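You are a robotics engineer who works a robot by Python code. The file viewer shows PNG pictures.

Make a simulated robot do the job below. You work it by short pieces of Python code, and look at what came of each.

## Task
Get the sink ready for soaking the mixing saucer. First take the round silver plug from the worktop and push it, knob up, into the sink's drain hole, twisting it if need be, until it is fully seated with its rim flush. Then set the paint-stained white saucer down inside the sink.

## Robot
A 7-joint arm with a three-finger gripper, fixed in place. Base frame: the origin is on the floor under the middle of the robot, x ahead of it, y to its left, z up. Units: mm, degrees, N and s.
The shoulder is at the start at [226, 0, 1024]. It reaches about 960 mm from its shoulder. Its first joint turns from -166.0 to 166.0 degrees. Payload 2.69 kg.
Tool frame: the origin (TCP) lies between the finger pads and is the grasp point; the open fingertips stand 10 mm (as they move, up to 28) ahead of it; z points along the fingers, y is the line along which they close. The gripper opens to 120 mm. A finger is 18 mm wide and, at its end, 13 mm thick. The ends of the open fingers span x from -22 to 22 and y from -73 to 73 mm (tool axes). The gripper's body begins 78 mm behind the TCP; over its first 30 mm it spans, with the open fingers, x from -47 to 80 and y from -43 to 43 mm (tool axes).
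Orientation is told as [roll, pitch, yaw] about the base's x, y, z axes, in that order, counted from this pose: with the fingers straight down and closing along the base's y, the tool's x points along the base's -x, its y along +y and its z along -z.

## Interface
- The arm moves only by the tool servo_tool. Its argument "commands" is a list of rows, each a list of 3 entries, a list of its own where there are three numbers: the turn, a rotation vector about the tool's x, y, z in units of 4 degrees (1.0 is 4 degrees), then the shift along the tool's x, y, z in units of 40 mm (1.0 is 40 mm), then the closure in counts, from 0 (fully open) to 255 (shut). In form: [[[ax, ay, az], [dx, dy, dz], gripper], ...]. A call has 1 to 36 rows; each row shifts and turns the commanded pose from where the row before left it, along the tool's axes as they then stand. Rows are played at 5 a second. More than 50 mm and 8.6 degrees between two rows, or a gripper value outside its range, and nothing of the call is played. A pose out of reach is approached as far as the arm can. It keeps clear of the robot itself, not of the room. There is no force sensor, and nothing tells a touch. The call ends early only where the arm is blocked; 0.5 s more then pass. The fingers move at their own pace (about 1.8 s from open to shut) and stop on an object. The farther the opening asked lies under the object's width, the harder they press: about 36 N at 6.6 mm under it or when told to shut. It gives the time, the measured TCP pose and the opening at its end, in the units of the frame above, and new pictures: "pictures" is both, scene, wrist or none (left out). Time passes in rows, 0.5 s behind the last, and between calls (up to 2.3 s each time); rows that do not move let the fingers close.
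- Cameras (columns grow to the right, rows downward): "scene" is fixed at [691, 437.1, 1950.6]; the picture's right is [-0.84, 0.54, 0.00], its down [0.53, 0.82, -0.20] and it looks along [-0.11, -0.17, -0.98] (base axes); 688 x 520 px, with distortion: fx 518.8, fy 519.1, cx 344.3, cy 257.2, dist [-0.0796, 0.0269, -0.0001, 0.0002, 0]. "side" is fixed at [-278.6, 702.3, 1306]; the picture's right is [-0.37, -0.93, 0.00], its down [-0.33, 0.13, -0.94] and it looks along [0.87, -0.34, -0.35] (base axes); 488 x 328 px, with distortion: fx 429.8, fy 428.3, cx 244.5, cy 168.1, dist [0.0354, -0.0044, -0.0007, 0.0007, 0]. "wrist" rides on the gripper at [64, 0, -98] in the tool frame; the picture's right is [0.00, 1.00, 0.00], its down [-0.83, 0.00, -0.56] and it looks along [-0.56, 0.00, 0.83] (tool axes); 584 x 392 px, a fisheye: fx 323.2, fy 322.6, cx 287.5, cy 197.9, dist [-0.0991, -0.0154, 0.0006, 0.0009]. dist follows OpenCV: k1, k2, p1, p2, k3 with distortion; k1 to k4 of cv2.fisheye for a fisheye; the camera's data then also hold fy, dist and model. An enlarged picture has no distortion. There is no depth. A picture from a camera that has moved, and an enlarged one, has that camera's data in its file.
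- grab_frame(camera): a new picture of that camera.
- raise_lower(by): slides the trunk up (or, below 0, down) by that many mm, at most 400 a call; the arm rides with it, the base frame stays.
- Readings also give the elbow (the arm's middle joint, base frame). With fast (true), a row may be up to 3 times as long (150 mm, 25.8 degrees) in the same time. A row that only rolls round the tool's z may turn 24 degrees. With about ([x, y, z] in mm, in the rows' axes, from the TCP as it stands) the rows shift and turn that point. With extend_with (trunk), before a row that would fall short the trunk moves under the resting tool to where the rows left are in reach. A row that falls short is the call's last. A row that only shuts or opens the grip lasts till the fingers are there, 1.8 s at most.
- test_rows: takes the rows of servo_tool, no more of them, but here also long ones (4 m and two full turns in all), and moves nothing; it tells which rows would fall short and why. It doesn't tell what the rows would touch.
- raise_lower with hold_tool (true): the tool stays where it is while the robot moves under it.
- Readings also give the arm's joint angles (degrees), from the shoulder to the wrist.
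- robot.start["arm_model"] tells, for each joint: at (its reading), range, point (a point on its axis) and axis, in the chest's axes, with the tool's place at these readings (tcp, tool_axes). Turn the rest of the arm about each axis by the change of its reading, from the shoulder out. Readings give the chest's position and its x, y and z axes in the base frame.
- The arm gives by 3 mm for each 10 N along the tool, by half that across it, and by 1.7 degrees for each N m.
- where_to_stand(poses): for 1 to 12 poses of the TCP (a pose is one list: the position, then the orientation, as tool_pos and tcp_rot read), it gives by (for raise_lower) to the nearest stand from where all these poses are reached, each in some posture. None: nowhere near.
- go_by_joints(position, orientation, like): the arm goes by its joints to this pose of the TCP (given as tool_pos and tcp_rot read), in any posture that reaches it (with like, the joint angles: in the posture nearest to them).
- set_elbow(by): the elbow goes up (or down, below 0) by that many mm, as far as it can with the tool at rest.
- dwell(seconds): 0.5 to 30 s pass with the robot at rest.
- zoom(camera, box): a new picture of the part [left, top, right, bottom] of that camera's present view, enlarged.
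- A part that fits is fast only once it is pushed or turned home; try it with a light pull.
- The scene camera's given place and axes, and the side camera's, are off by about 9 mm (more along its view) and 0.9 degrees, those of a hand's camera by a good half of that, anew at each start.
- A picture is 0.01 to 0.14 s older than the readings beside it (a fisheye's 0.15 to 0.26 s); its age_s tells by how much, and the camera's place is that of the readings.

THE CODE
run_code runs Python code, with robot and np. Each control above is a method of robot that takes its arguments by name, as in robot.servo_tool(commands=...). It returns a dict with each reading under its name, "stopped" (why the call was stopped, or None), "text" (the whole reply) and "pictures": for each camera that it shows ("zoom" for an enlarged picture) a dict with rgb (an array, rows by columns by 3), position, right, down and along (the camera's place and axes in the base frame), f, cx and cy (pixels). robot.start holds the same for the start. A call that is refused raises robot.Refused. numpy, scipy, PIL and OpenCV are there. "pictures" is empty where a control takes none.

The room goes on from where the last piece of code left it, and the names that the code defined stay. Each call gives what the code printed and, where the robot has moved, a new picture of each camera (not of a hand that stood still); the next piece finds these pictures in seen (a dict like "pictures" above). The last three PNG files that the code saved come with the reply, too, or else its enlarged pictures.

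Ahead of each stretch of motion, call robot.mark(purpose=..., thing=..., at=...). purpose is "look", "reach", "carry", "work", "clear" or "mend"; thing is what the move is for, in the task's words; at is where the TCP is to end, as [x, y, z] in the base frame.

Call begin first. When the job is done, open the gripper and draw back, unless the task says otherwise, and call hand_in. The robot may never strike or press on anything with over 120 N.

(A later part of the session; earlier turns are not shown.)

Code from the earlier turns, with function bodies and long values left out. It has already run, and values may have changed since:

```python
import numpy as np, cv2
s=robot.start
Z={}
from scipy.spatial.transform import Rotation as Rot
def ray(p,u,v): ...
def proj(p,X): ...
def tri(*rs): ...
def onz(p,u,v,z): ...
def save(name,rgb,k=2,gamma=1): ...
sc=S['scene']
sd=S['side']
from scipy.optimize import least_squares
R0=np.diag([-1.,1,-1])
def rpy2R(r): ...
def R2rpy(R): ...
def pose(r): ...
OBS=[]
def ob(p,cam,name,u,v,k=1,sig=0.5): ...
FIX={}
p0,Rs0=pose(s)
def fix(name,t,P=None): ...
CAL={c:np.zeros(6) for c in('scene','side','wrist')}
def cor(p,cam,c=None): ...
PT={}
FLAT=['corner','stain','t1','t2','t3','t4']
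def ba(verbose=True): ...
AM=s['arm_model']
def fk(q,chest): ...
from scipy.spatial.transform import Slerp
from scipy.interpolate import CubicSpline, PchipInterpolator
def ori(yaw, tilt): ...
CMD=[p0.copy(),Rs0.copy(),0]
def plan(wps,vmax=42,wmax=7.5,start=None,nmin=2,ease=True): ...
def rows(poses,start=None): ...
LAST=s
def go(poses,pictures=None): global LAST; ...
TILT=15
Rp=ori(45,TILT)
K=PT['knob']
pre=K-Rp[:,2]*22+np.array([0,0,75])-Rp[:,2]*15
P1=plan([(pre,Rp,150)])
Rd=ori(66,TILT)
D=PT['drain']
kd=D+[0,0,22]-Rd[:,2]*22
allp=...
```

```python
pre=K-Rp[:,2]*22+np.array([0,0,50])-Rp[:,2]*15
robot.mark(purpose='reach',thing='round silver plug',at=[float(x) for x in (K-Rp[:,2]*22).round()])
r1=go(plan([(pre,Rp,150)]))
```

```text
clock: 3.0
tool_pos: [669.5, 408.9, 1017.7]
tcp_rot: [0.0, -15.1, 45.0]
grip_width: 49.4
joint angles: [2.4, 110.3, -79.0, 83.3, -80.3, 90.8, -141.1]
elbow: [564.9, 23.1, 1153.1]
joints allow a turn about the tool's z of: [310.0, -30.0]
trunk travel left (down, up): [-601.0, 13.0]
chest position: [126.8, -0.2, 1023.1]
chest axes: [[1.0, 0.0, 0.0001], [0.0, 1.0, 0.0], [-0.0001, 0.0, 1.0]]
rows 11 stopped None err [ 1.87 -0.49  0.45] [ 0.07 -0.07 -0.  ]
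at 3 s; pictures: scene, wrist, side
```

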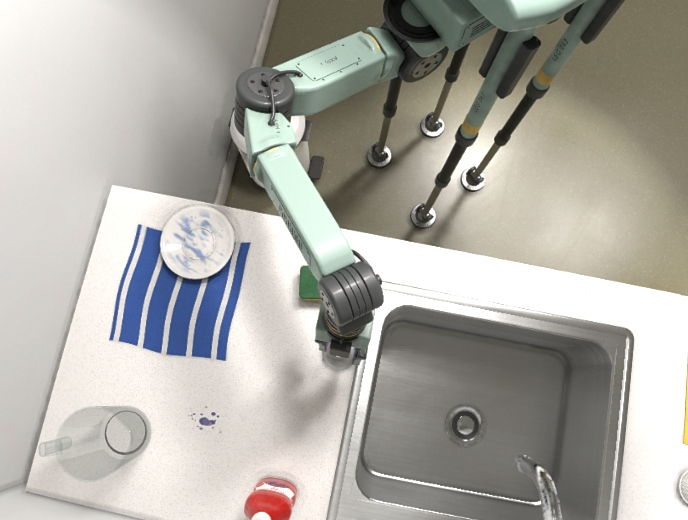

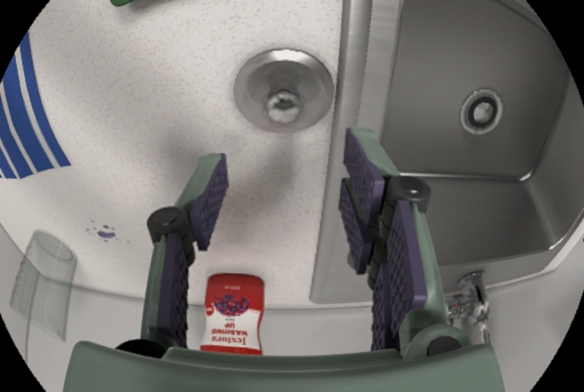

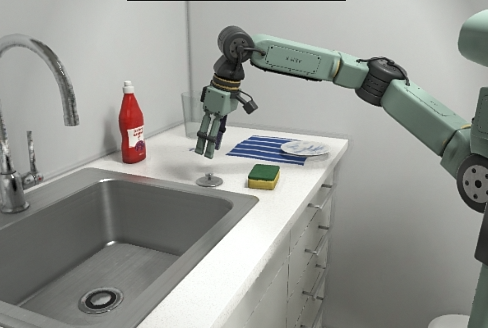

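```python
Z['w1_plug']=robot.zoom(camera='wrist',box=[205,35,385,215])['pictures']['zoom']
Z['w1_drain']=robot.zoom(camera='wrist',box=[445,75,520,150])['pictures']['zoom']
Z['w1_stain']=robot.zoom(camera='wrist',box=[45,145,135,255])['pictures']['zoom']
save('a.png',Z['w1_plug']['rgb'],2);save('b.png',Z['w1_drain']['rgb'],1);save('c.png',Z['w1_stain']['rgb'],1.5)
for k in ('w1_plug',): print(k,{k:(v if k!='rgb' else v.shape) for k,v in Z[k].items()})
```

```text
w1_plug {'position': array([ 609.2,  346. , 1095.3]), 'right': array([-0.71,  0.7 , -0.  ]), 'down': array([0.46, 0.47, 0.75]), 'along': array([ 0.53,  0.54, -0.66]), 'f': 884.4, 'cx': 265.3, 'cy': 533.8, 'age_s': 0.243, 'rgb': (584, 584, 3)}
at 3 s; pictures: a.png, b.png, c.png
```

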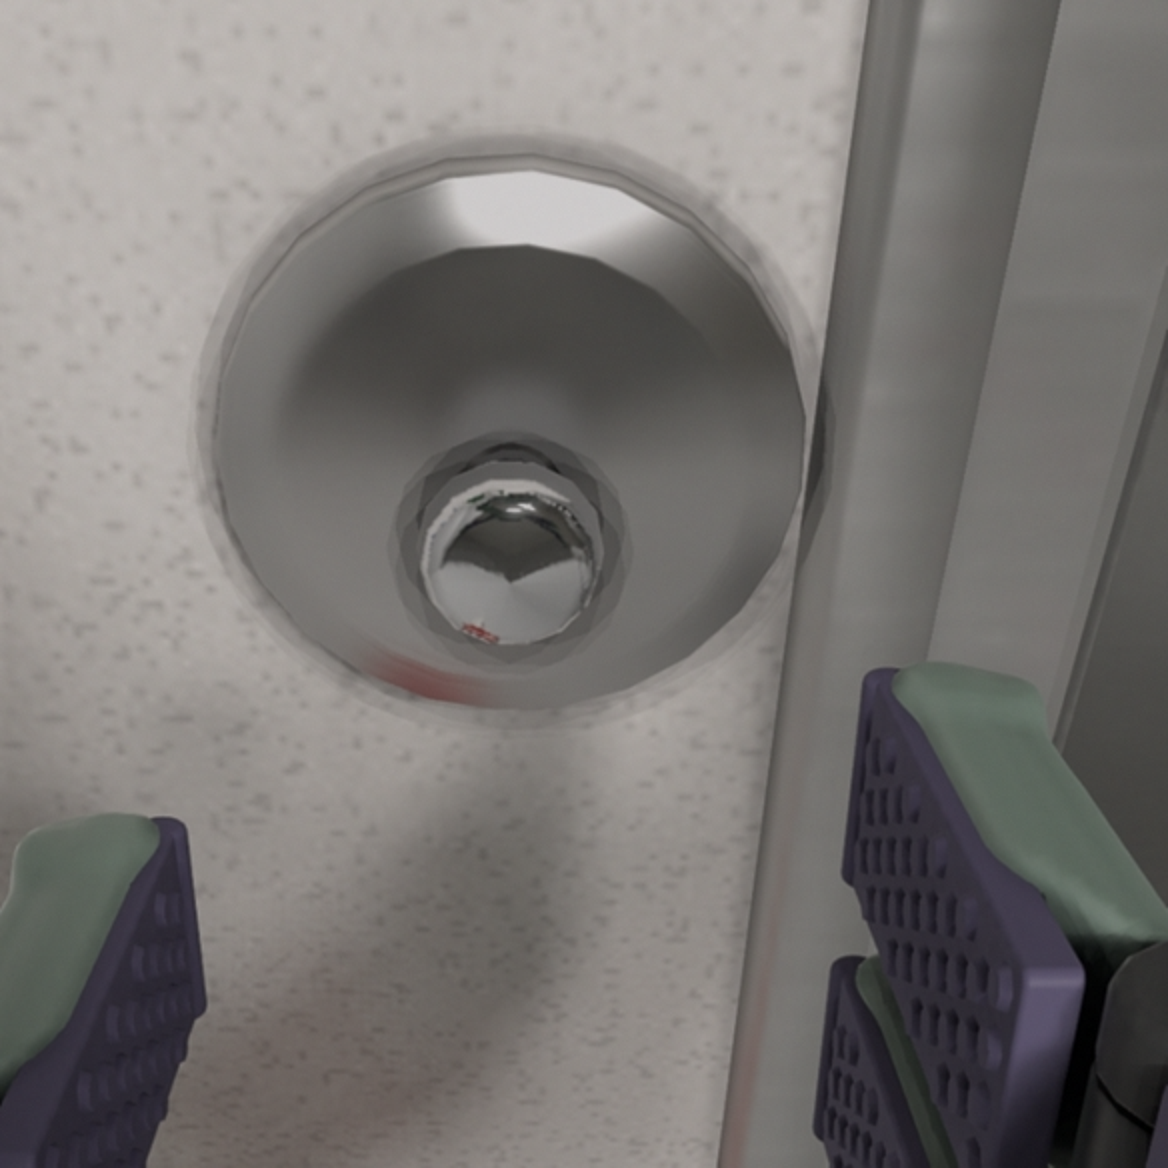

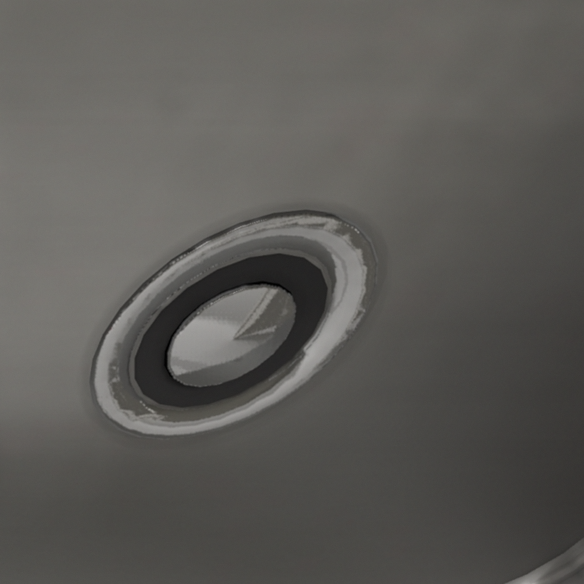

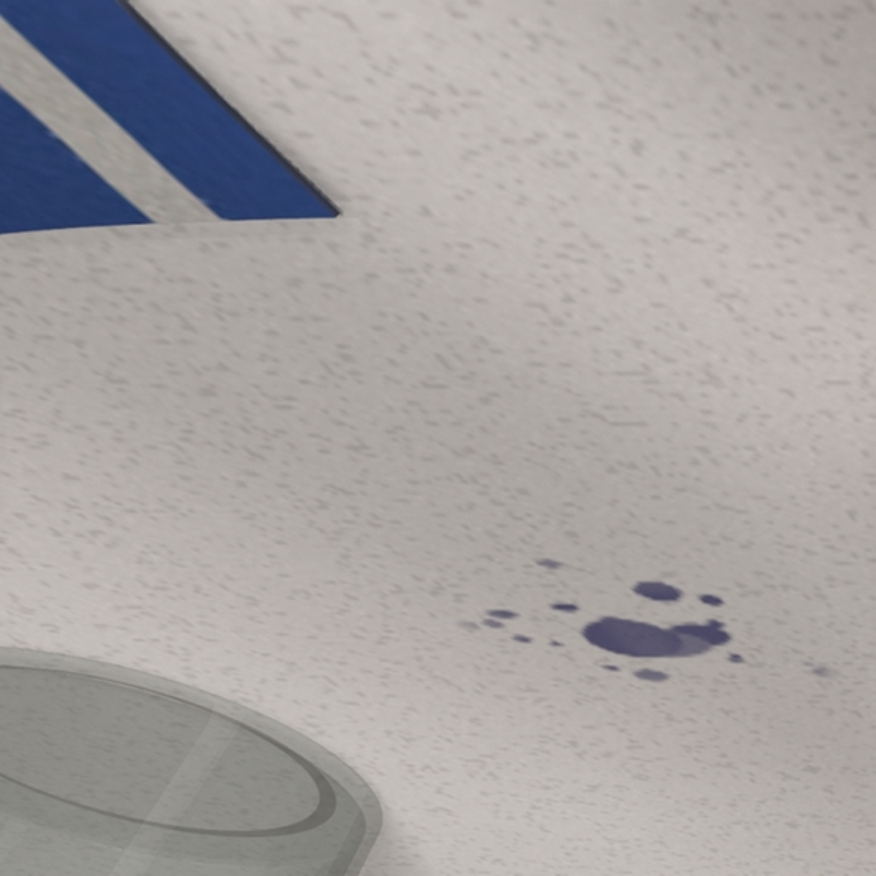

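```python
Z['sd1']=robot.zoom(camera='side',box=[160,120,265,195])['pictures']['zoom']
Z['sd1b']=robot.zoom(camera='side',box=[170,10,400,170])['pictures']['zoom']
Z['sc1']=robot.zoom(camera='scene',box=[280,250,410,380])['pictures']['zoom']
save('a.png',Z['sd1']['rgb'],2.5);save('b.png',Z['sd1b']['rgb'],2.5);save('c.png',Z['sc1']['rgb'],1.3)
```

```text
at 3 s; pictures: a.png, b.png, c.png
```

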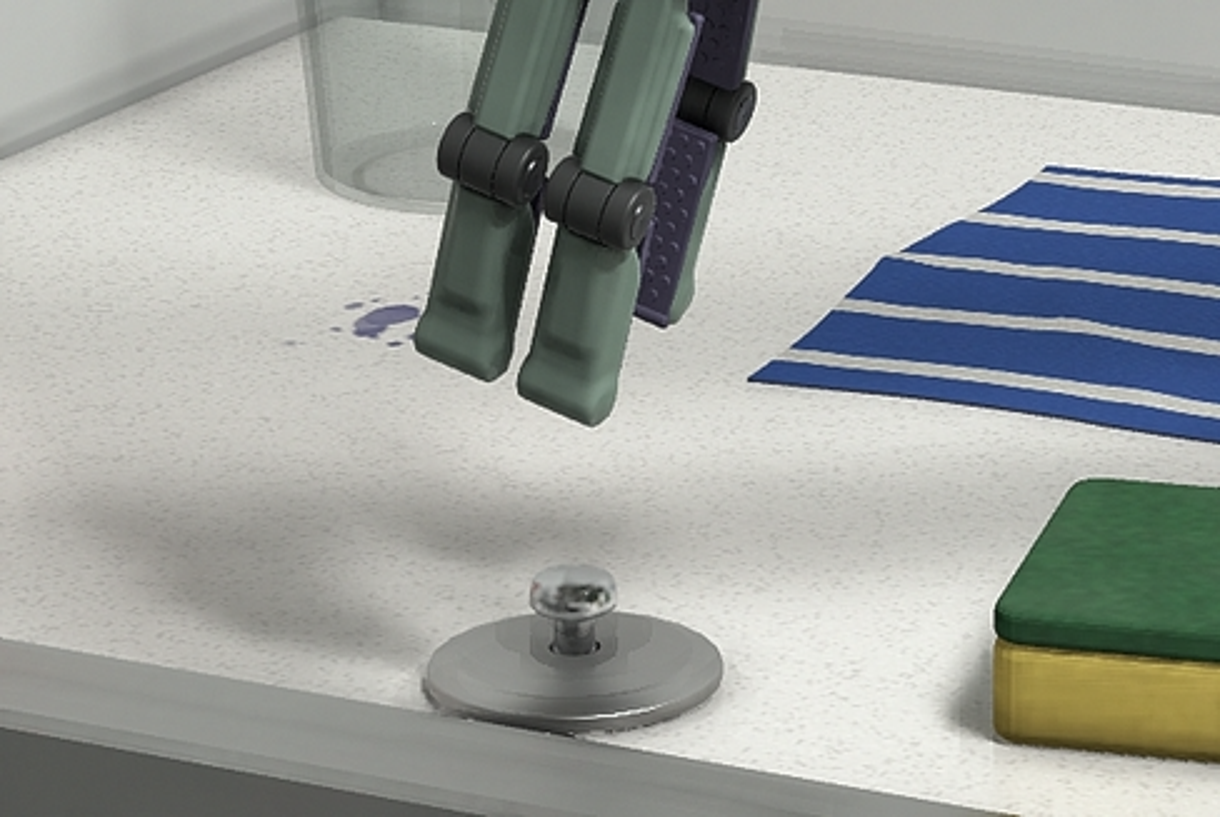

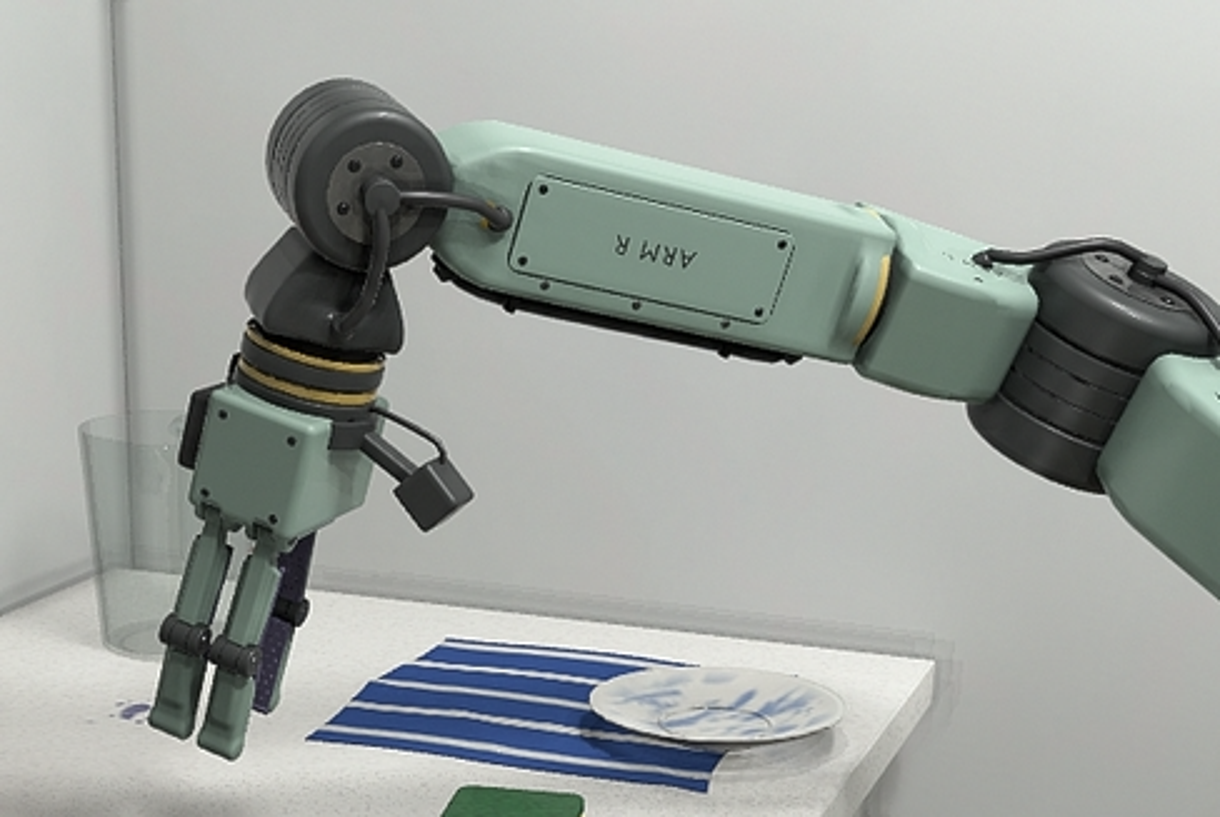

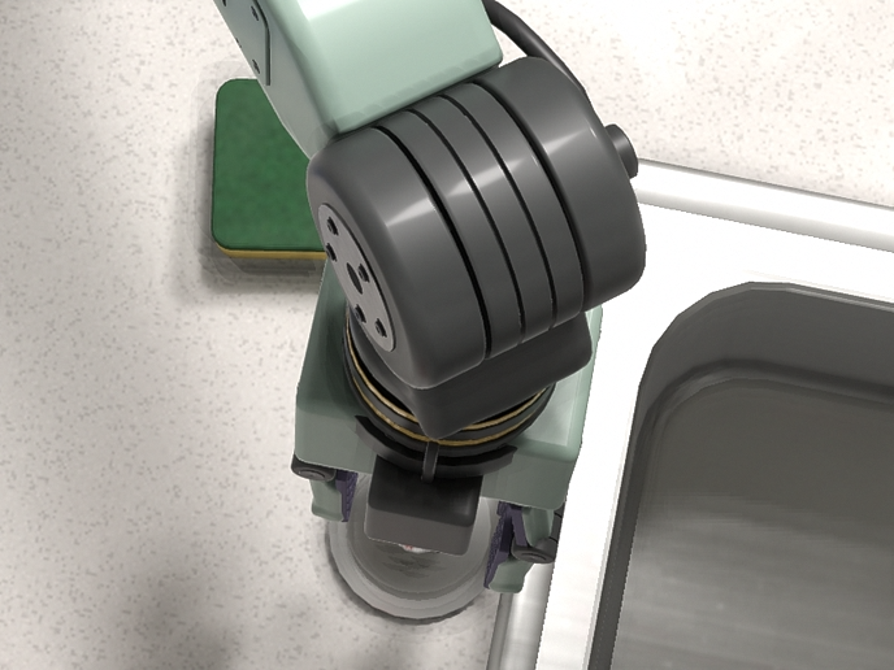

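```python
P1_=pose(r1)
ob(Z['w1_plug'],'wrist','knob',511,560,2,.4)
ob(Z['w1_plug'],'wrist','knobtop',511,583,2,.4);ob(Z['plug'],'scene','knobtop',340,270.5);ob(Z['splug'],'side','knobtop',237.5,103,1,.8)
ob(Z['w1_drain'],'wrist','drain',233,332,1,.8)
ob(Z['w1_stain'],'wrist','stain',657,591,1.5,.6);ob(Z['w1_stain'],'wrist','t2',339,215,1.5,.6)
ba()
def tool(X,P): return P[1].T@(X-P[0])
q=cor(Z['w1_plug'],'wrist')
for n,u,v,y in [('th+',186,825,-24.7),('th-',206,1010,-24.7),('f22',864,678,24.7),('f4',843,878,24.7),('f-4',832,965,24.7),('f-22',814,1135,24.7)]:
    o,d=ray(q,u/2,v/2);o=tool(o,P1_);d=P1_[1].T@d
    x={'th+':9,'th-':-9}.get(n) or float(n[1:])
    print(n,o+d*(y-o[1])/d[1],o+d*(x-o[0])/d[0])
X,e=tri(ray(q,93,412.5),ray(cor(Z['sd1'],'side'),667/2.5,324/2.5));print(tool(X,P1_),e)
print('knob in tool',tool(PT['knob'],P1_))
```

```text
scene [ 1.89 -2.38 18.05 -0.04  0.53  0.74] [3.08 3.16 2.2  0.18 0.18 0.11]
side [-3.04 -1.7  -6.11  0.67  0.3  -0.06] [2.61 2.49 2.5  0.14 0.14 0.08]
wrist [ 2.36 -3.68 -9.89 -0.13 -0.03  0.06] [0.42 0.41 0.72 0.11 0.09 0.11]
corner [ 885.35 -134.68  909.34] [2.06 1.53 1.58]
drain [533.62 704.74 739.24] [0.84 1.49 1.73]
knob [679.08 416.77 931.22] [0.79 0.74 1.13]
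knobtop [678.9  416.63 935.89] [0.8  0.76 1.22]
stain [944.42 379.73 910.86] [1.71 0.99 1.34]
swell [795.2   78.98 916.37] [1.54 0.95 1.49]
t1 [706.37 133.8  910.36] [1.23 0.79 1.31]
t2 [871.63 307.79 911.21] [1.48 0.86 1.29]
t3 [1045.22  145.3   911.46] [2.19 1.21 1.6 ]
t4 [879.97 -28.54 911.03] [1.88 1.29 1.59]
[('sc', 'corner', 0.2), ('wr', 'corner', 0.3), ('si', 'corner', 0.2), ('sc', 't1', 0.6), ('wr', 't1', 0.6), ('si', 't1', 0.4), ('sc', 't2', 0.2), ('wr', 't2', 0.2), ('si', 't2', 0.2), ('sc', 't3', 0.3), ('wr', 't3', 0.4), ('si', 't3', 0.3), ('sc', 't4', 0.3), ('wr', 't4', 0.3), ('sc', 'stain', 0.4), ('wr', 'stain', 0.3), ('si', 'stain', 0.3), ('sc', 'swell', 0.7), ('wr', 'swell', 1.4), ('si', 'swell', 1.0), ('sc', 'drain', 0.1), ('si', 'drain', 0.1), ('wr', 'drain', 0.9), ('sc', 'knob', 0.3), ('si', 'knob', 0.1), ('wr', 'th+', 0.2), ('wr', 'th-', 0.2), ('wr', 'f22', 0.3), ('wr', 'f4', 0.3), ('wr', 'f-4', 0.2), ('wr', 'f-22', 0.4), ('si', 'th-', 0.6), ('si', 'th+', 0.9), ('si', 'f22', 1.2), ('sc', 'fo-', 3.5), ('sc', 'fo+', 2.6), ('wr', 'knob', 0.2), ('wr', 'knobtop', 0.2), ('sc', 'knobtop', 0.2), ('si', 'knobtop', 0.1), ('wr', 'drain', 0.3), ('wr', 'stain', 0.3), ('wr', 't2', 0.4)]
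th+ [ 14.09 -24.7   14.61] [  9.   -26.9   24.94]
th- [ -1.71 -24.7   14.08] [ -9.   -27.17  25.65]
f22 [24.63 24.7  17.3 ] [22.   26.03 23.95]
f4 [ 8.85 24.7  16.54] [ 4.   26.55 25.71]
f-4 [ 0.9 24.7 16.9] [-4.   26.36 25.17]
f-22 [-15.28  24.7   16.23] [-22.    26.55  25.42]
[  7.4  -27.44  27.42] [0.3, 0.3]
knob in tool [10.61 -1.21 86.71]
at 3 s; pictures: none, as the robot has not moved
```

```python
def fitcircle(obs,x0,fixr=None,fixz=None,tilt=False):
    # obs: list of (corrected pic,u,v); horizontal circle cx,cy,cz,r (+ lean)
    R_=[ray(*o) for o in obs]
    th=np.linspace(0,2*np.pi,1441)
    def res(x):
        r=fixr or x[3];z=fixz or x[2]
        c=np.array([x[0],x[1],z]);Q=Rot.from_rotvec(np.radians([x[4],x[5],0])).as_matrix() if tilt else np.eye(3)
        n=Q[:,2];out=[]
        for o,d in R_:
            X=o+d*((c-o)@n)/(d@n);v=X-c;rr=np.linalg.norm(v);tg=np.cross(n,v/rr)
            m=np.cross(tg,d);m/=np.linalg.norm(m)
            out.append((rr-r)*abs(m@v/rr))
        out+=[1e-4*(a-b) for a,b in zip(x,list(x0)+[0,0])]
        return np.array(out)
    o=least_squares(res,list(x0)+[0,0]);return o.x if tilt else o.x[:4],float(np.sqrt((o.fun**2).mean()).round(2))
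def pts(p,cam,L,k=1):
    q=cor(p,cam);return [(q,(u+.5)/k-.5,(v+.5)/k-.5) for u,v in L]
ow=pts(Z['w1_plug'],'wrist',[(525,171),(450,177),(300,245),(220,400),(224,500),(290,620),(400,690),(520,710),(650,680),(760,580),(803,470),(800,390),(745,275),(610,186)],2)
os_=pts(Z['plug'],'scene',[(229,275),(453,275),(341,160),(341,387),(261,194),(421,194),(262,354),(420,354)])
od=pts(Z['splug'],'side',[(128,176),(349,176),(200,134),(280,135),(240,212),(300,205),(170,203)])
print('disc top edge',fitcircle(ow+os_+od,[679,417,913,34]))
ow=pts(Z['w1_plug'],'wrist',[(525,155),(445,160),(375,187),(290,240),(610,172),(700,225)],2)
od=pts(Z['splug'],'side',[(240,223),(300,216),(180,216),(330,203)])
print('disc bottom edge',fitcircle(ow+od+os_[:2],[679,417,910,34]))
ow=pts(Z['w1_plug'],'wrist',[(525,244),(440,252),(590,258),(380,283)],2)
os2=pts(Z['plug'],'scene',[(341,181),(341,360),(431,270),(252,272)])
print('dome edge',fitcircle(ow+os2,[679,417,916,27]))
ow=pts(Z['w1_plug'],'wrist',[(420,562),(601,562),(511,478),(511,645)],2)
print('knob',fitcircle(ow,[679,417,931,10],fixz=931.2))
# drain
o1=pts(Z['drain2'],'scene',[(163,330),(731,350),(440,37),(460,632),(250,125),(660,128),(255,540),(665,540)],1.3)
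o2=pts(Z['sdrain2'],'side',[(66,400),(888,255),(580,80),(370,580),(230,180),(760,452),(770,115),(130,520)],2)
print('flange',fitcircle(o1+o2,[534,705,739,46]))
o1=pts(Z['drain2'],'scene',[(254,320),(642,330),(445,130),(460,537),(310,190),(590,195),(315,480),(590,470)],1.3)
o2=pts(Z['sdrain2'],'side',[(205,365),(760,275),(560,157),(390,490),(320,215),(680,410),(700,185),(260,460)],2)
print('dark ring',fitcircle(o1+o2,[534,705,739,32]))
o1=pts(Z['drain2'],'scene',[(322,330),(580,335),(448,200),(455,469)],1.3)
o2=pts(Z['sdrain2'],'side',[(298,335),(668,272),(535,195),(430,417),(380,232),(590,372)],2)
print('centre disc',fitcircle(o1+o2,[534,705,739,21]))
```

```text
disc top edge (array([679.09, 416.73, 913.61,  33.78]), 0.34)
disc bottom edge (array([678.94, 416.74, 910.29,  33.81]), 0.33)
dome edge (array([678.19, 416.55, 916.51,  26.78]), 0.17)
knob (array([679.69, 417.08, 931.  ,  10.11]), 0.17)
flange (array([533.18, 704.39, 740.7 ,  45.17]), 0.55)
dark ring (array([533.71, 704.1 , 740.27,  30.78]), 0.4)
centre disc (array([533.76, 704.1 , 742.42,  20.41]), 0.13)
at 3 s; pictures: none, as the robot has not moved
```

```python
def sync(r=None):
    p,R=pose(r or LAST);CMD[0],CMD[1]=p,R
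sync()
K=np.array([679.2,416.8,931.2])
gp=K-Rp[:,2]*22
r2=go(plan([(gp+[0,0,25],Rp,165),(gp,Rp,175)],vmax=22))
Z['sd2']=robot.zoom(camera='side',box=[175,145,250,198])['pictures']['zoom']
Z['w2']=robot.zoom(camera='wrist',box=[190,100,390,300])['pictures']['zoom']
save('a.png',Z['sd2']['rgb'],2);save('b.png',Z['w2']['rgb'],2)
```

```text
clock: 4.4
tool_pos: [674.9, 411.6, 952.5]
tcp_rot: [-0.1, -15.1, 45.0]
grip_width: 37.2
joint angles: [3.1, 105.6, -83.2, 87.2, -84.5, 85.7, -139.3]
elbow: [572.3, 15.4, 1126.0]
joints allow a turn about the tool's z of: [310.0, -30.0]
trunk travel left (down, up): [-601.0, 13.0]
chest position: [126.9, -0.2, 1023.1]
chest axes: [[1.0, 0.0, -0.0001], [0.0, 1.0, -0.0001], [0.0001, 0.0001, 1.0]]
rows 5 stopped None err [-0.27 -1.17  0.05] [ 0.   -0.14 -0.03]
at 4 s; pictures: scene, wrist, side, a.png, b.png
```

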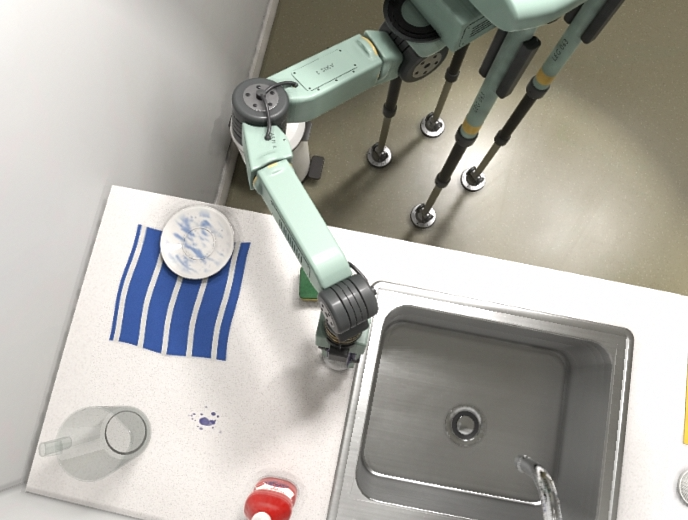

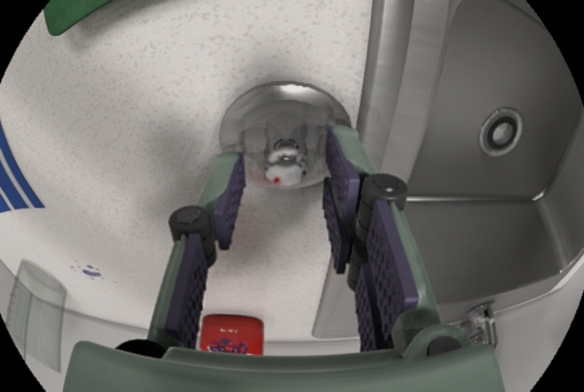

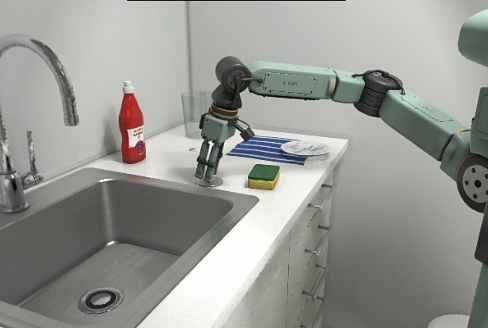

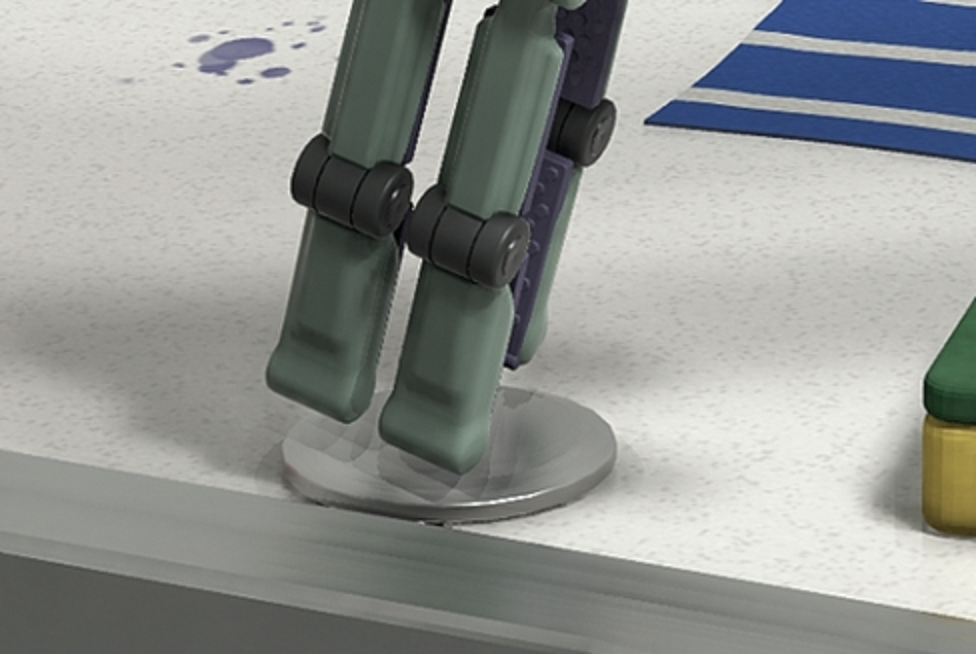

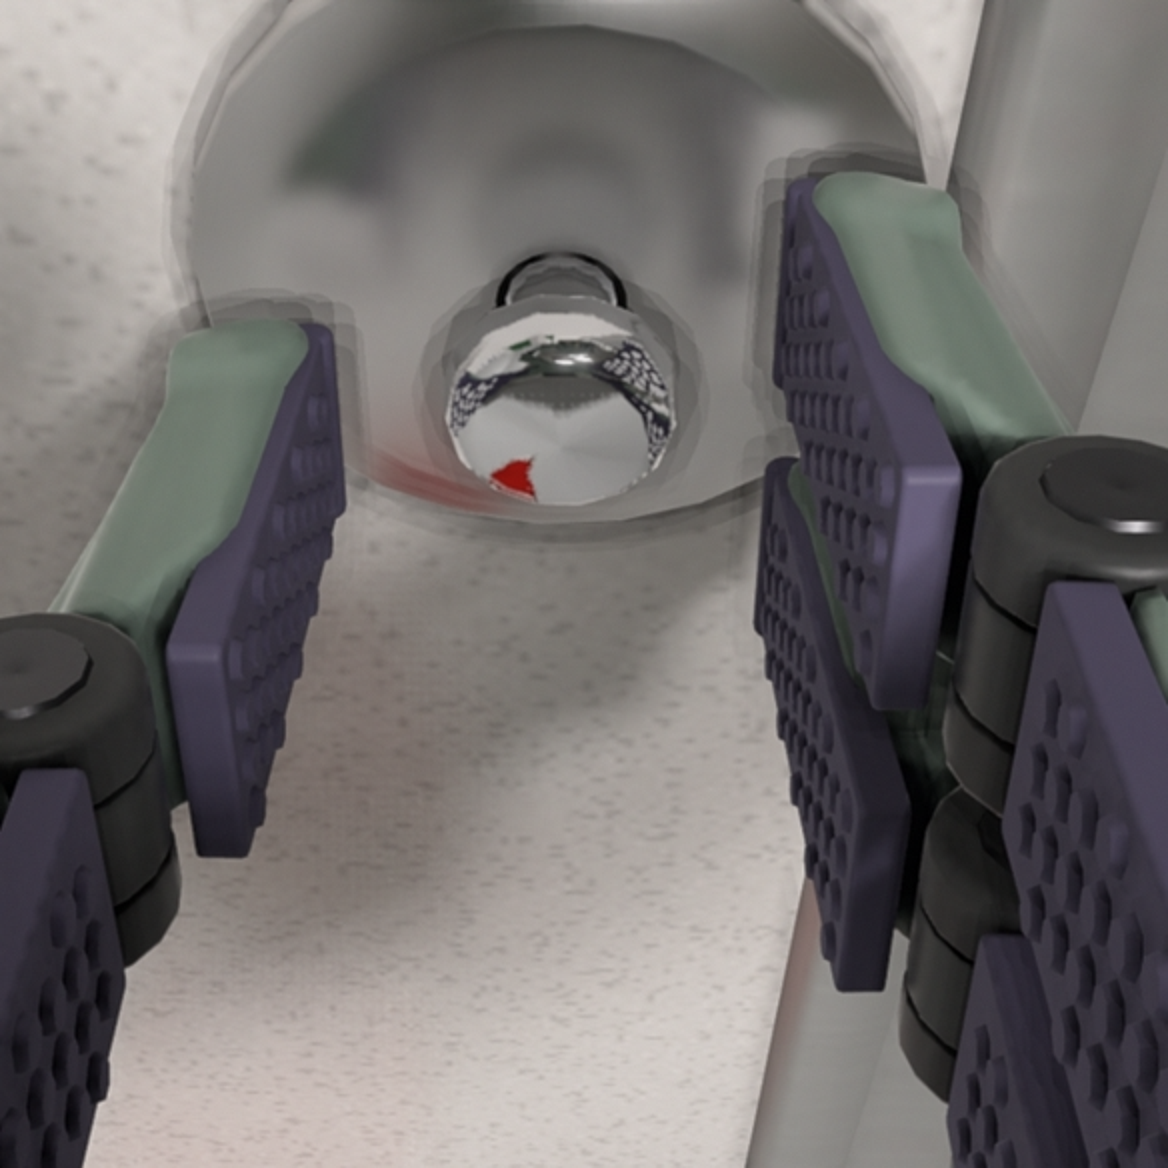

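```python
P2_=pose(r2)
Z['w2_drain']=robot.zoom(camera='wrist',box=[465,95,540,170])['pictures']['zoom']
ob(Z['w2'],'wrist','knob',561,406,2,.4);ob(Z['w2'],'wrist','knobtop',561,443,2,.4)
ba(False)
q=cor(Z['w2'],'wrist')
for n,u,v,y in [('th+',330,330,-20.4),('th-',346,510,-20.4),('f22',790,187,20.4),('f4',774,380,20.4),('f-4',766,467,20.4),('f-22',754,630,20.4)]:
    o,d=ray(q,u/2,v/2);o=tool(o,P2_);d=P2_[1].T@d
    x={'th+':9,'th-':-9}.get(n) or float(n[1:])
    print(n,o+d*(y-o[1])/d[1],o+d*(x-o[0])/d[0])
X,e=tri(ray(q,165,165),ray(cor(Z['sd2'],'side'),514/2,368/2));print(tool(X,P2_),e)
print('knob in tool',tool(PT['knob'],P2_))
save('a.png',Z['w2_drain']['rgb'],1.5)
```

```text
scene [-0.52 -1.54 15.99  0.    0.68  0.85] [3.07 3.14 2.27 0.18 0.18 0.12]
side [-7.05 -1.76 -9.65  0.56  0.5  -0.14] [2.82 2.5  2.59 0.14 0.15 0.08]
wrist [  2.52  -2.95 -10.03   0.12  -0.11   0.2 ] [0.43 0.41 0.72 0.11 0.09 0.11]
corner [ 884.96 -136.62  906.9 ] [2.11 1.56 1.6 ]
drain [533.38 706.77 736.5 ] [0.87 1.55 1.78]
knob [679.42 417.18 928.09] [0.85 0.78 1.17]
knobtop [679.3  417.09 932.23] [0.87 0.8  1.24]
stain [945.78 379.22 908.29] [1.76 1.03 1.4 ]
swell [795.12  77.95 914.14] [1.57 0.97 1.5 ]
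t1 [706.24 133.13 908.14] [1.25 0.81 1.33]
t2 [872.58 307.14 908.93] [1.52 0.88 1.32]
t3 [1046.1   143.85  908.47] [2.24 1.26 1.61]
t4 [879.92 -30.13 908.45] [1.93 1.32 1.61]
th+ [  1.85 -20.4   40.16] [  9.   -18.2   25.35]
th- [-18.03 -20.4   40.75] [ -9.   -18.24  26.15]
f22 [17.42 20.4  35.51] [22.   18.75 23.68]
f4 [-1.42 20.4  36.4 ] [ 4.   18.95 25.96]
f-4 [-11.21  20.4   37.38] [-4.   18.7  25.06]
f-22 [-30.21  20.4   37.23] [-22.    18.83  25.84]
[  6.13 -19.04  30.9 ] [0.2, 0.2]
knob in tool [-0.53  0.79 25.43]
at 4 s; pictures: a.png
```

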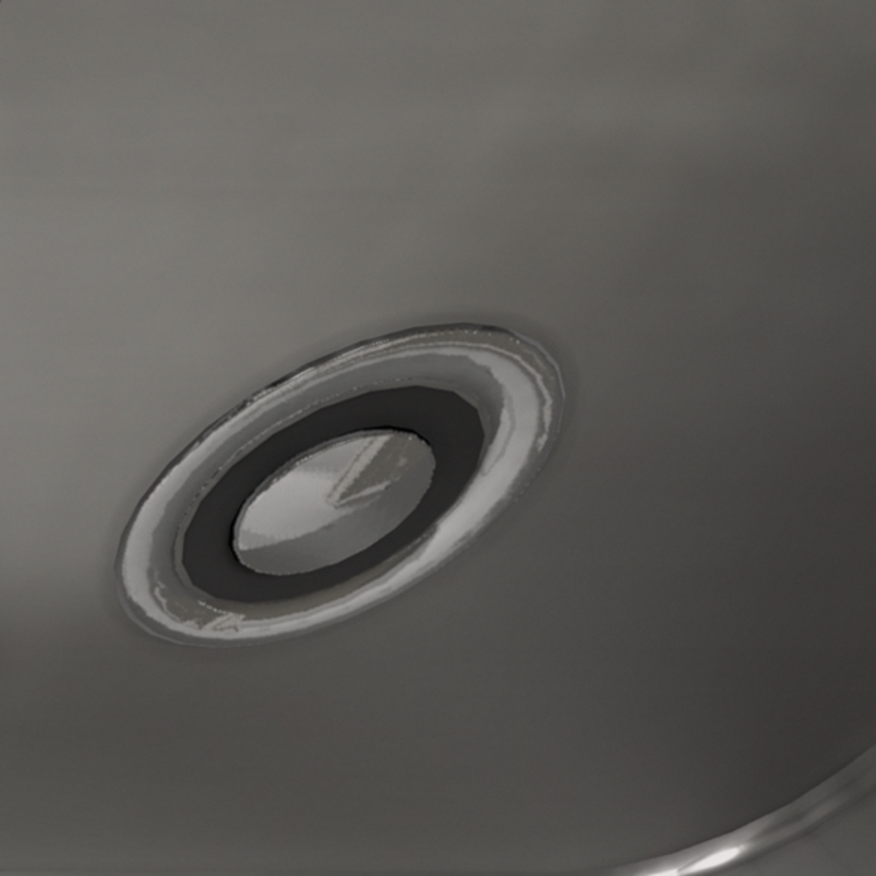

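```python
sync()
gp2=CMD[0]+Rp[:,0]*0.7+[0,0,-2]
r3=go([(gp2,CMD[1],200),(gp2,CMD[1],255)])
r3=robot.dwell(seconds=0.5);LAST=r3;print(r3['text'])
Z['sd3']=robot.zoom(camera='side',box=[175,145,250,198])['pictures']['zoom']
Z['w3']=robot.zoom(camera='wrist',box=[205,65,365,225])['pictures']['zoom']
save('a.png',Z['sd3']['rgb'],2);save('b.png',Z['w3']['rgb'],2)
```

```text
clock: 5.4
tool_pos: [675.0, 411.9, 950.6]
tcp_rot: [-0.1, -15.1, 45.0]
grip_width: 19.7
joint angles: [3.3, 105.5, -83.3, 87.6, -84.6, 85.5, -139.1]
elbow: [573.7, 17.8, 1123.8]
joints allow a turn about the tool's z of: [310.0, -30.0]
trunk travel left (down, up): [-601.0, 13.0]
chest position: [126.8, -0.2, 1023.1]
chest axes: [[1.0, 0.0, 0.0], [0.0, 1.0, 0.0], [0.0, 0.0, 1.0]]
rows 2 stopped None err [0.58 0.78 0.28] [0. 0. 0.]
clock: 5.9
tool_pos: [675.0, 412.0, 950.7]
tcp_rot: [-0.1, -15.1, 45.0]
grip_width: 19.7
joint angles: [3.3, 105.5, -83.3, 87.6, -84.6, 85.5, -139.1]
elbow: [573.7, 17.8, 1123.8]
trunk travel left (down, up): [-601.0, 13.0]
chest position: [126.8, -0.2, 1023.1]
chest axes: [[1.0, 0.0, 0.0], [0.0, 1.0, 0.0], [0.0, 0.0, 1.0]]
at 6 s; pictures: scene, wrist, side, a.png, b.png
```

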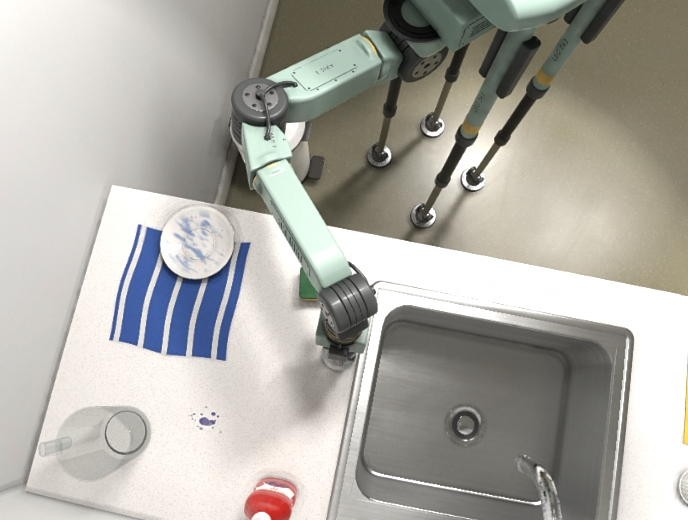

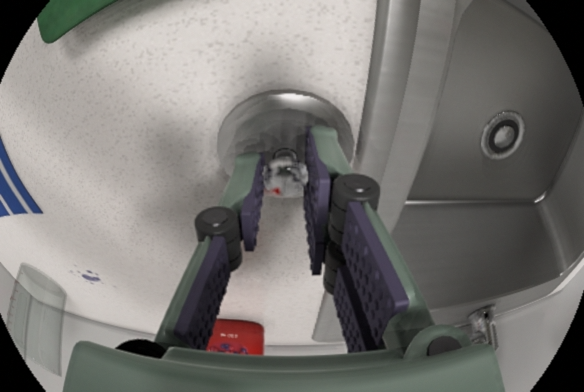

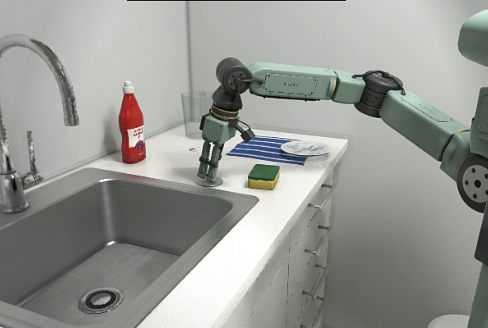

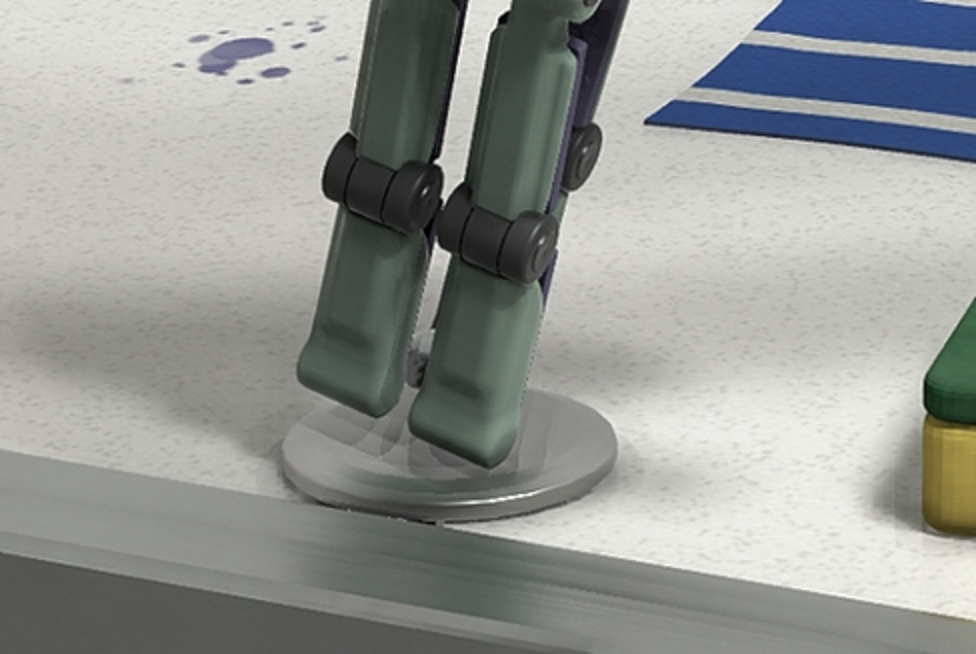

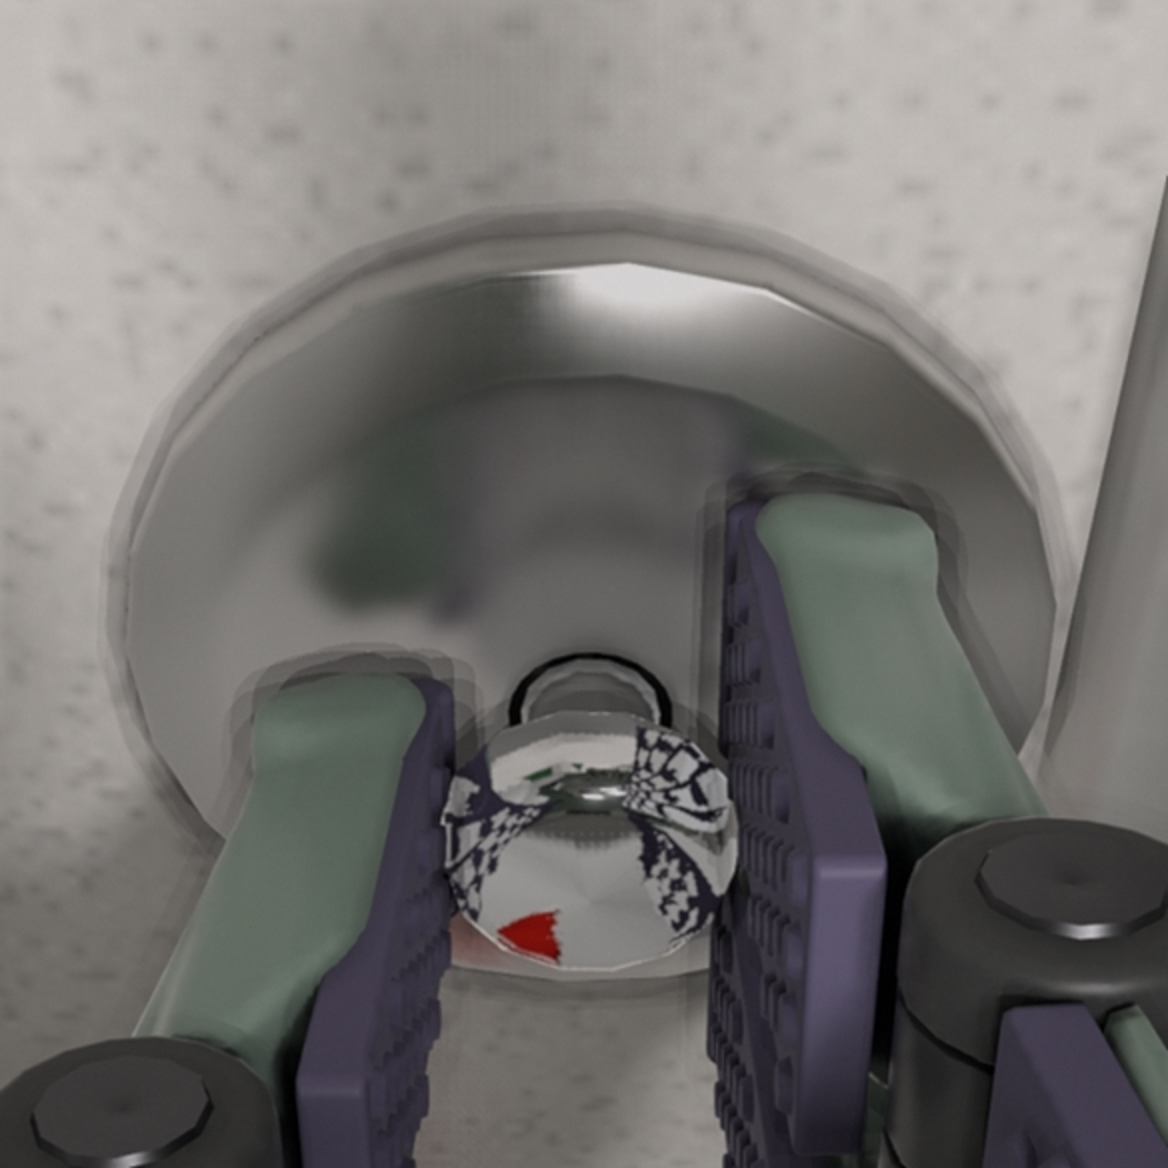

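```python
ob(Z['w2_drain'],'wrist','drain',335,497,1.5,.8)
csc,csd=cor(sc,'scene'),cor(sd,'side')
SP=tri(ray(csc,523,464),ray(csd,71,124))[0];print('spout',SP)
ZC=909.
e0,e1=onz(csc,112,186,ZC),onz(csc,687,296,ZC)
U=(e1-e0);U[2]=0;U/=np.linalg.norm(U);V=np.array([U[1],-U[0],0]);D=np.array([533.5,705.5,738.])
def uv(X): X=np.array(X)-D;return np.array([X@U,X@V,X[...,2]+D[2]]).T
def xy(u,v,z): X=D+u*U+v*V;X[2]=z;return X
print('U',U,'V',V,'edge',uv(e0),uv(e1))
for n,(u,v,z) in dict(inL=(372,385,912),inL2=(359,470,912),inT=(480,316,912),inT2=(580,334,912),inR=(614,420,912),inR2=(606,500,912),inB=(420,506,912),flL=(377,400,738),flT=(480,335,738),flR=(567,420,738),flB=(450,483,738)).items(): print(n,uv(onz(csc,u,v,z)))
print('shoulder',uv([226.8,0,1023]),'spout',uv(SP),'plug',uv(K))
sync()
Rd=ori(66,TILT)
off=Rp.T@(np.array([679.3,417.0,909.2])-CMD[0]);print('plug base in tool',off)
seat=D-Rd@off
wp=[(CMD[0]+[-3,3,32],Rp,255),(np.array([610,500,985.]),ori(52,TILT),255),(np.array([560,605,900.]),ori(60,TILT),255),(seat+[2,-18,45],Rd,255),(seat+[0,0,25],Rd,255)]
PC=plan(wp,vmax=36)
for p,R,g in PC: print(uv(p+R@off),'wrist-spout',np.linalg.norm(p-R[:,2]*235-SP).round(),'cam',uv(p+R@[80,0,-98]))
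print(robot.test_rows(commands=rows(PC))['text'])
```

```text
spout [ 543.5  717.7 1116.2]
U [-0.71  0.71  0.  ] V [0.71 0.71 0.  ] edge [-842.18 -345.06  909.  ] [ 376.14 -345.06  909.  ]
inL [-233.04  -52.34  912.  ]
inL2 [-228.35  106.85  912.  ]
inT [ -46.42 -223.61  912.  ]
inT2 [ 157.89 -225.67  912.  ]
inR [244.39 -71.98 912.  ]
inR2 [245.47  78.35 912.  ]
inB [-104.1   149.66  912.  ]
flL [-204.17  -16.71  738.  ]
flT [   3.46 -204.09  738.  ]
flR [228.6  -51.16 738.  ]
flB [-13.33 129.69 738.  ]
shoulder [-280.91 -716.16 1023.  ] spout [   1.53   15.7  1116.2 ] plug [-307.01 -101.58  931.2 ]
plug base in tool [ 4.39  0.49 41.79]
[-306.41 -101.33  922.87] wrist-spout 367.0 cam [-306.57 -210.68 1038.2 ]
[-301.69 -101.32  941.39] wrist-spout 368.0 cam [-302.49 -210.54 1056.84]
[-277.22  -98.67  942.65] wrist-spout 349.0 cam [-282.21 -207.77 1058.1 ]
[-237.41  -92.92  943.3 ] wrist-spout 316.0 cam [-246.57 -201.75 1058.76]
[-200.12  -85.61  943.5 ] wrist-spout 286.0 cam [-213.46 -194.   1058.95]
[-172.38  -77.7   936.86] wrist-spout 260.0 cam [-189.23 -185.61 1052.32]
[-146.34  -69.15  918.34] wrist-spout 231.0 cam [-166.63 -176.46 1033.8 ]
[-121.57  -60.05  893.57] wrist-spout 203.0 cam [-145.28 -166.66 1009.03]
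[-97.71 -50.5  868.23] wrist-spout 177.0 cam [-124.83 -156.29  983.69]
[-74.31 -40.77 846.43] wrist-spout 154.0 cam [-104.75 -145.65  961.89]
[-51.19 -31.28 824.32] wrist-spout 135.0 cam [ -84.9  -135.16  939.77]
[-29.43 -20.9  801.37] wrist-spout 123.0 cam [ -66.38 -123.67  916.83]
[-12.6  -10.2  780.99] wrist-spout 118.0 cam [ -52.05 -112.04  896.45]
[ -3.32  -2.86 767.96] wrist-spout 118.0 cam [ -42.77 -104.71  883.42]
[  0.  -0. 763.] wrist-spout 118.0 cam [ -39.45 -101.84  878.46]
every row is in reach
at 6 s; pictures: scene, wrist, side
```

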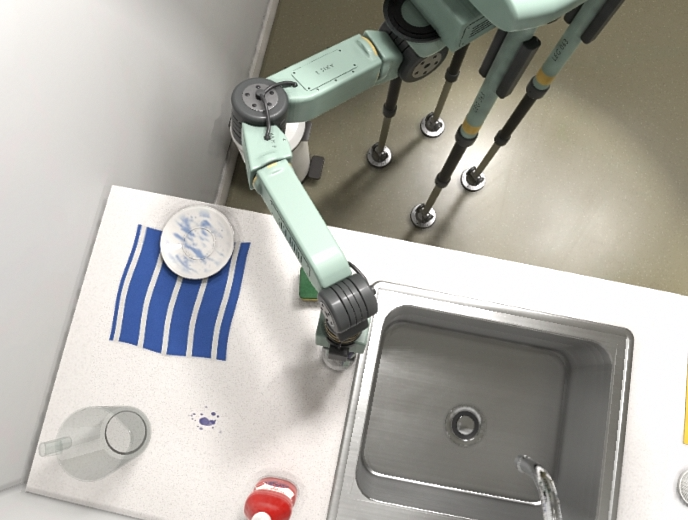

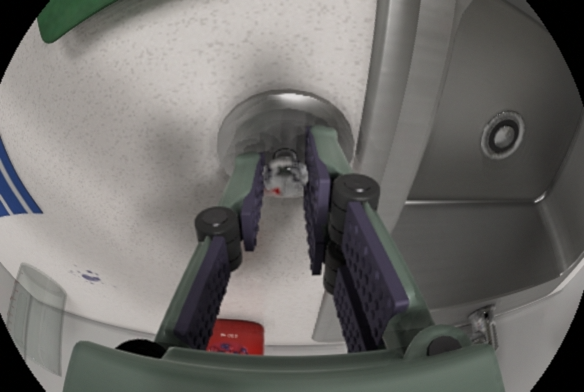

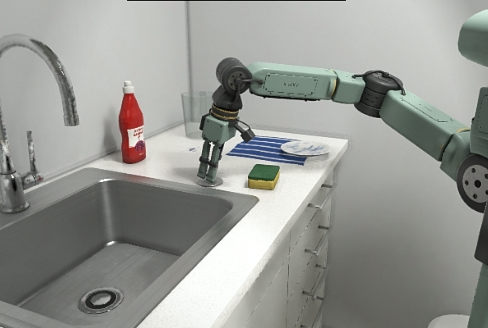

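```python
wp=[(CMD[0]+[-2,2,40],Rp,255),(np.array([610,500,992.]),ori(52,TILT),255),(np.array([560,605,905.]),ori(60,TILT),255),(seat+[2,-16,50],Rd,255),(seat+[0,0,28],Rd,255)]
robot.mark(purpose='carry',thing='round silver plug to the drain hole',at=[float(x) for x in seat.round()])
PC=plan(wp,vmax=36);PC.append(PC[-1])
r4=go(PC)
Z['sd4']=robot.zoom(camera='side',box=[55,255,150,322])['pictures']['zoom']
Z['w4']=robot.zoom(camera='wrist',box=[195,15,375,195])['pictures']['zoom']
Z['sc4']=robot.zoom(camera='scene',box=[415,385,515,465])['pictures']['zoom']
save('a.png',Z['sd4']['rgb'],2.5,.8);save('b.png',Z['w4']['rgb'],2,.8);save('c.png',Z['sc4']['rgb'],1)
```

```text
clock: 9.7
tool_pos: [530.7, 699.2, 807.0]
tcp_rot: [0.1, -14.7, 65.8]
grip_width: 19.7
joint angles: [-47.1, 92.3, -93.9, 38.8, -90.6, 75.3, -159.3]
elbow: [442.4, 287.5, 1039.2]
joints allow a turn about the tool's z of: [330.0, -10.0]
trunk travel left (down, up): [-601.0, 13.0]
chest position: [126.8, -0.2, 1023.1]
chest axes: [[1.0, 0.0001, -0.0001], [-0.0001, 1.0, 0.0], [0.0001, 0.0, 1.0]]
rows 17 stopped None err [-0.58 -0.09 -0.5 ] [-0.23  0.21 -0.17]
at 10 s; pictures: scene, wrist, side, a.png, b.png, c.png
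```

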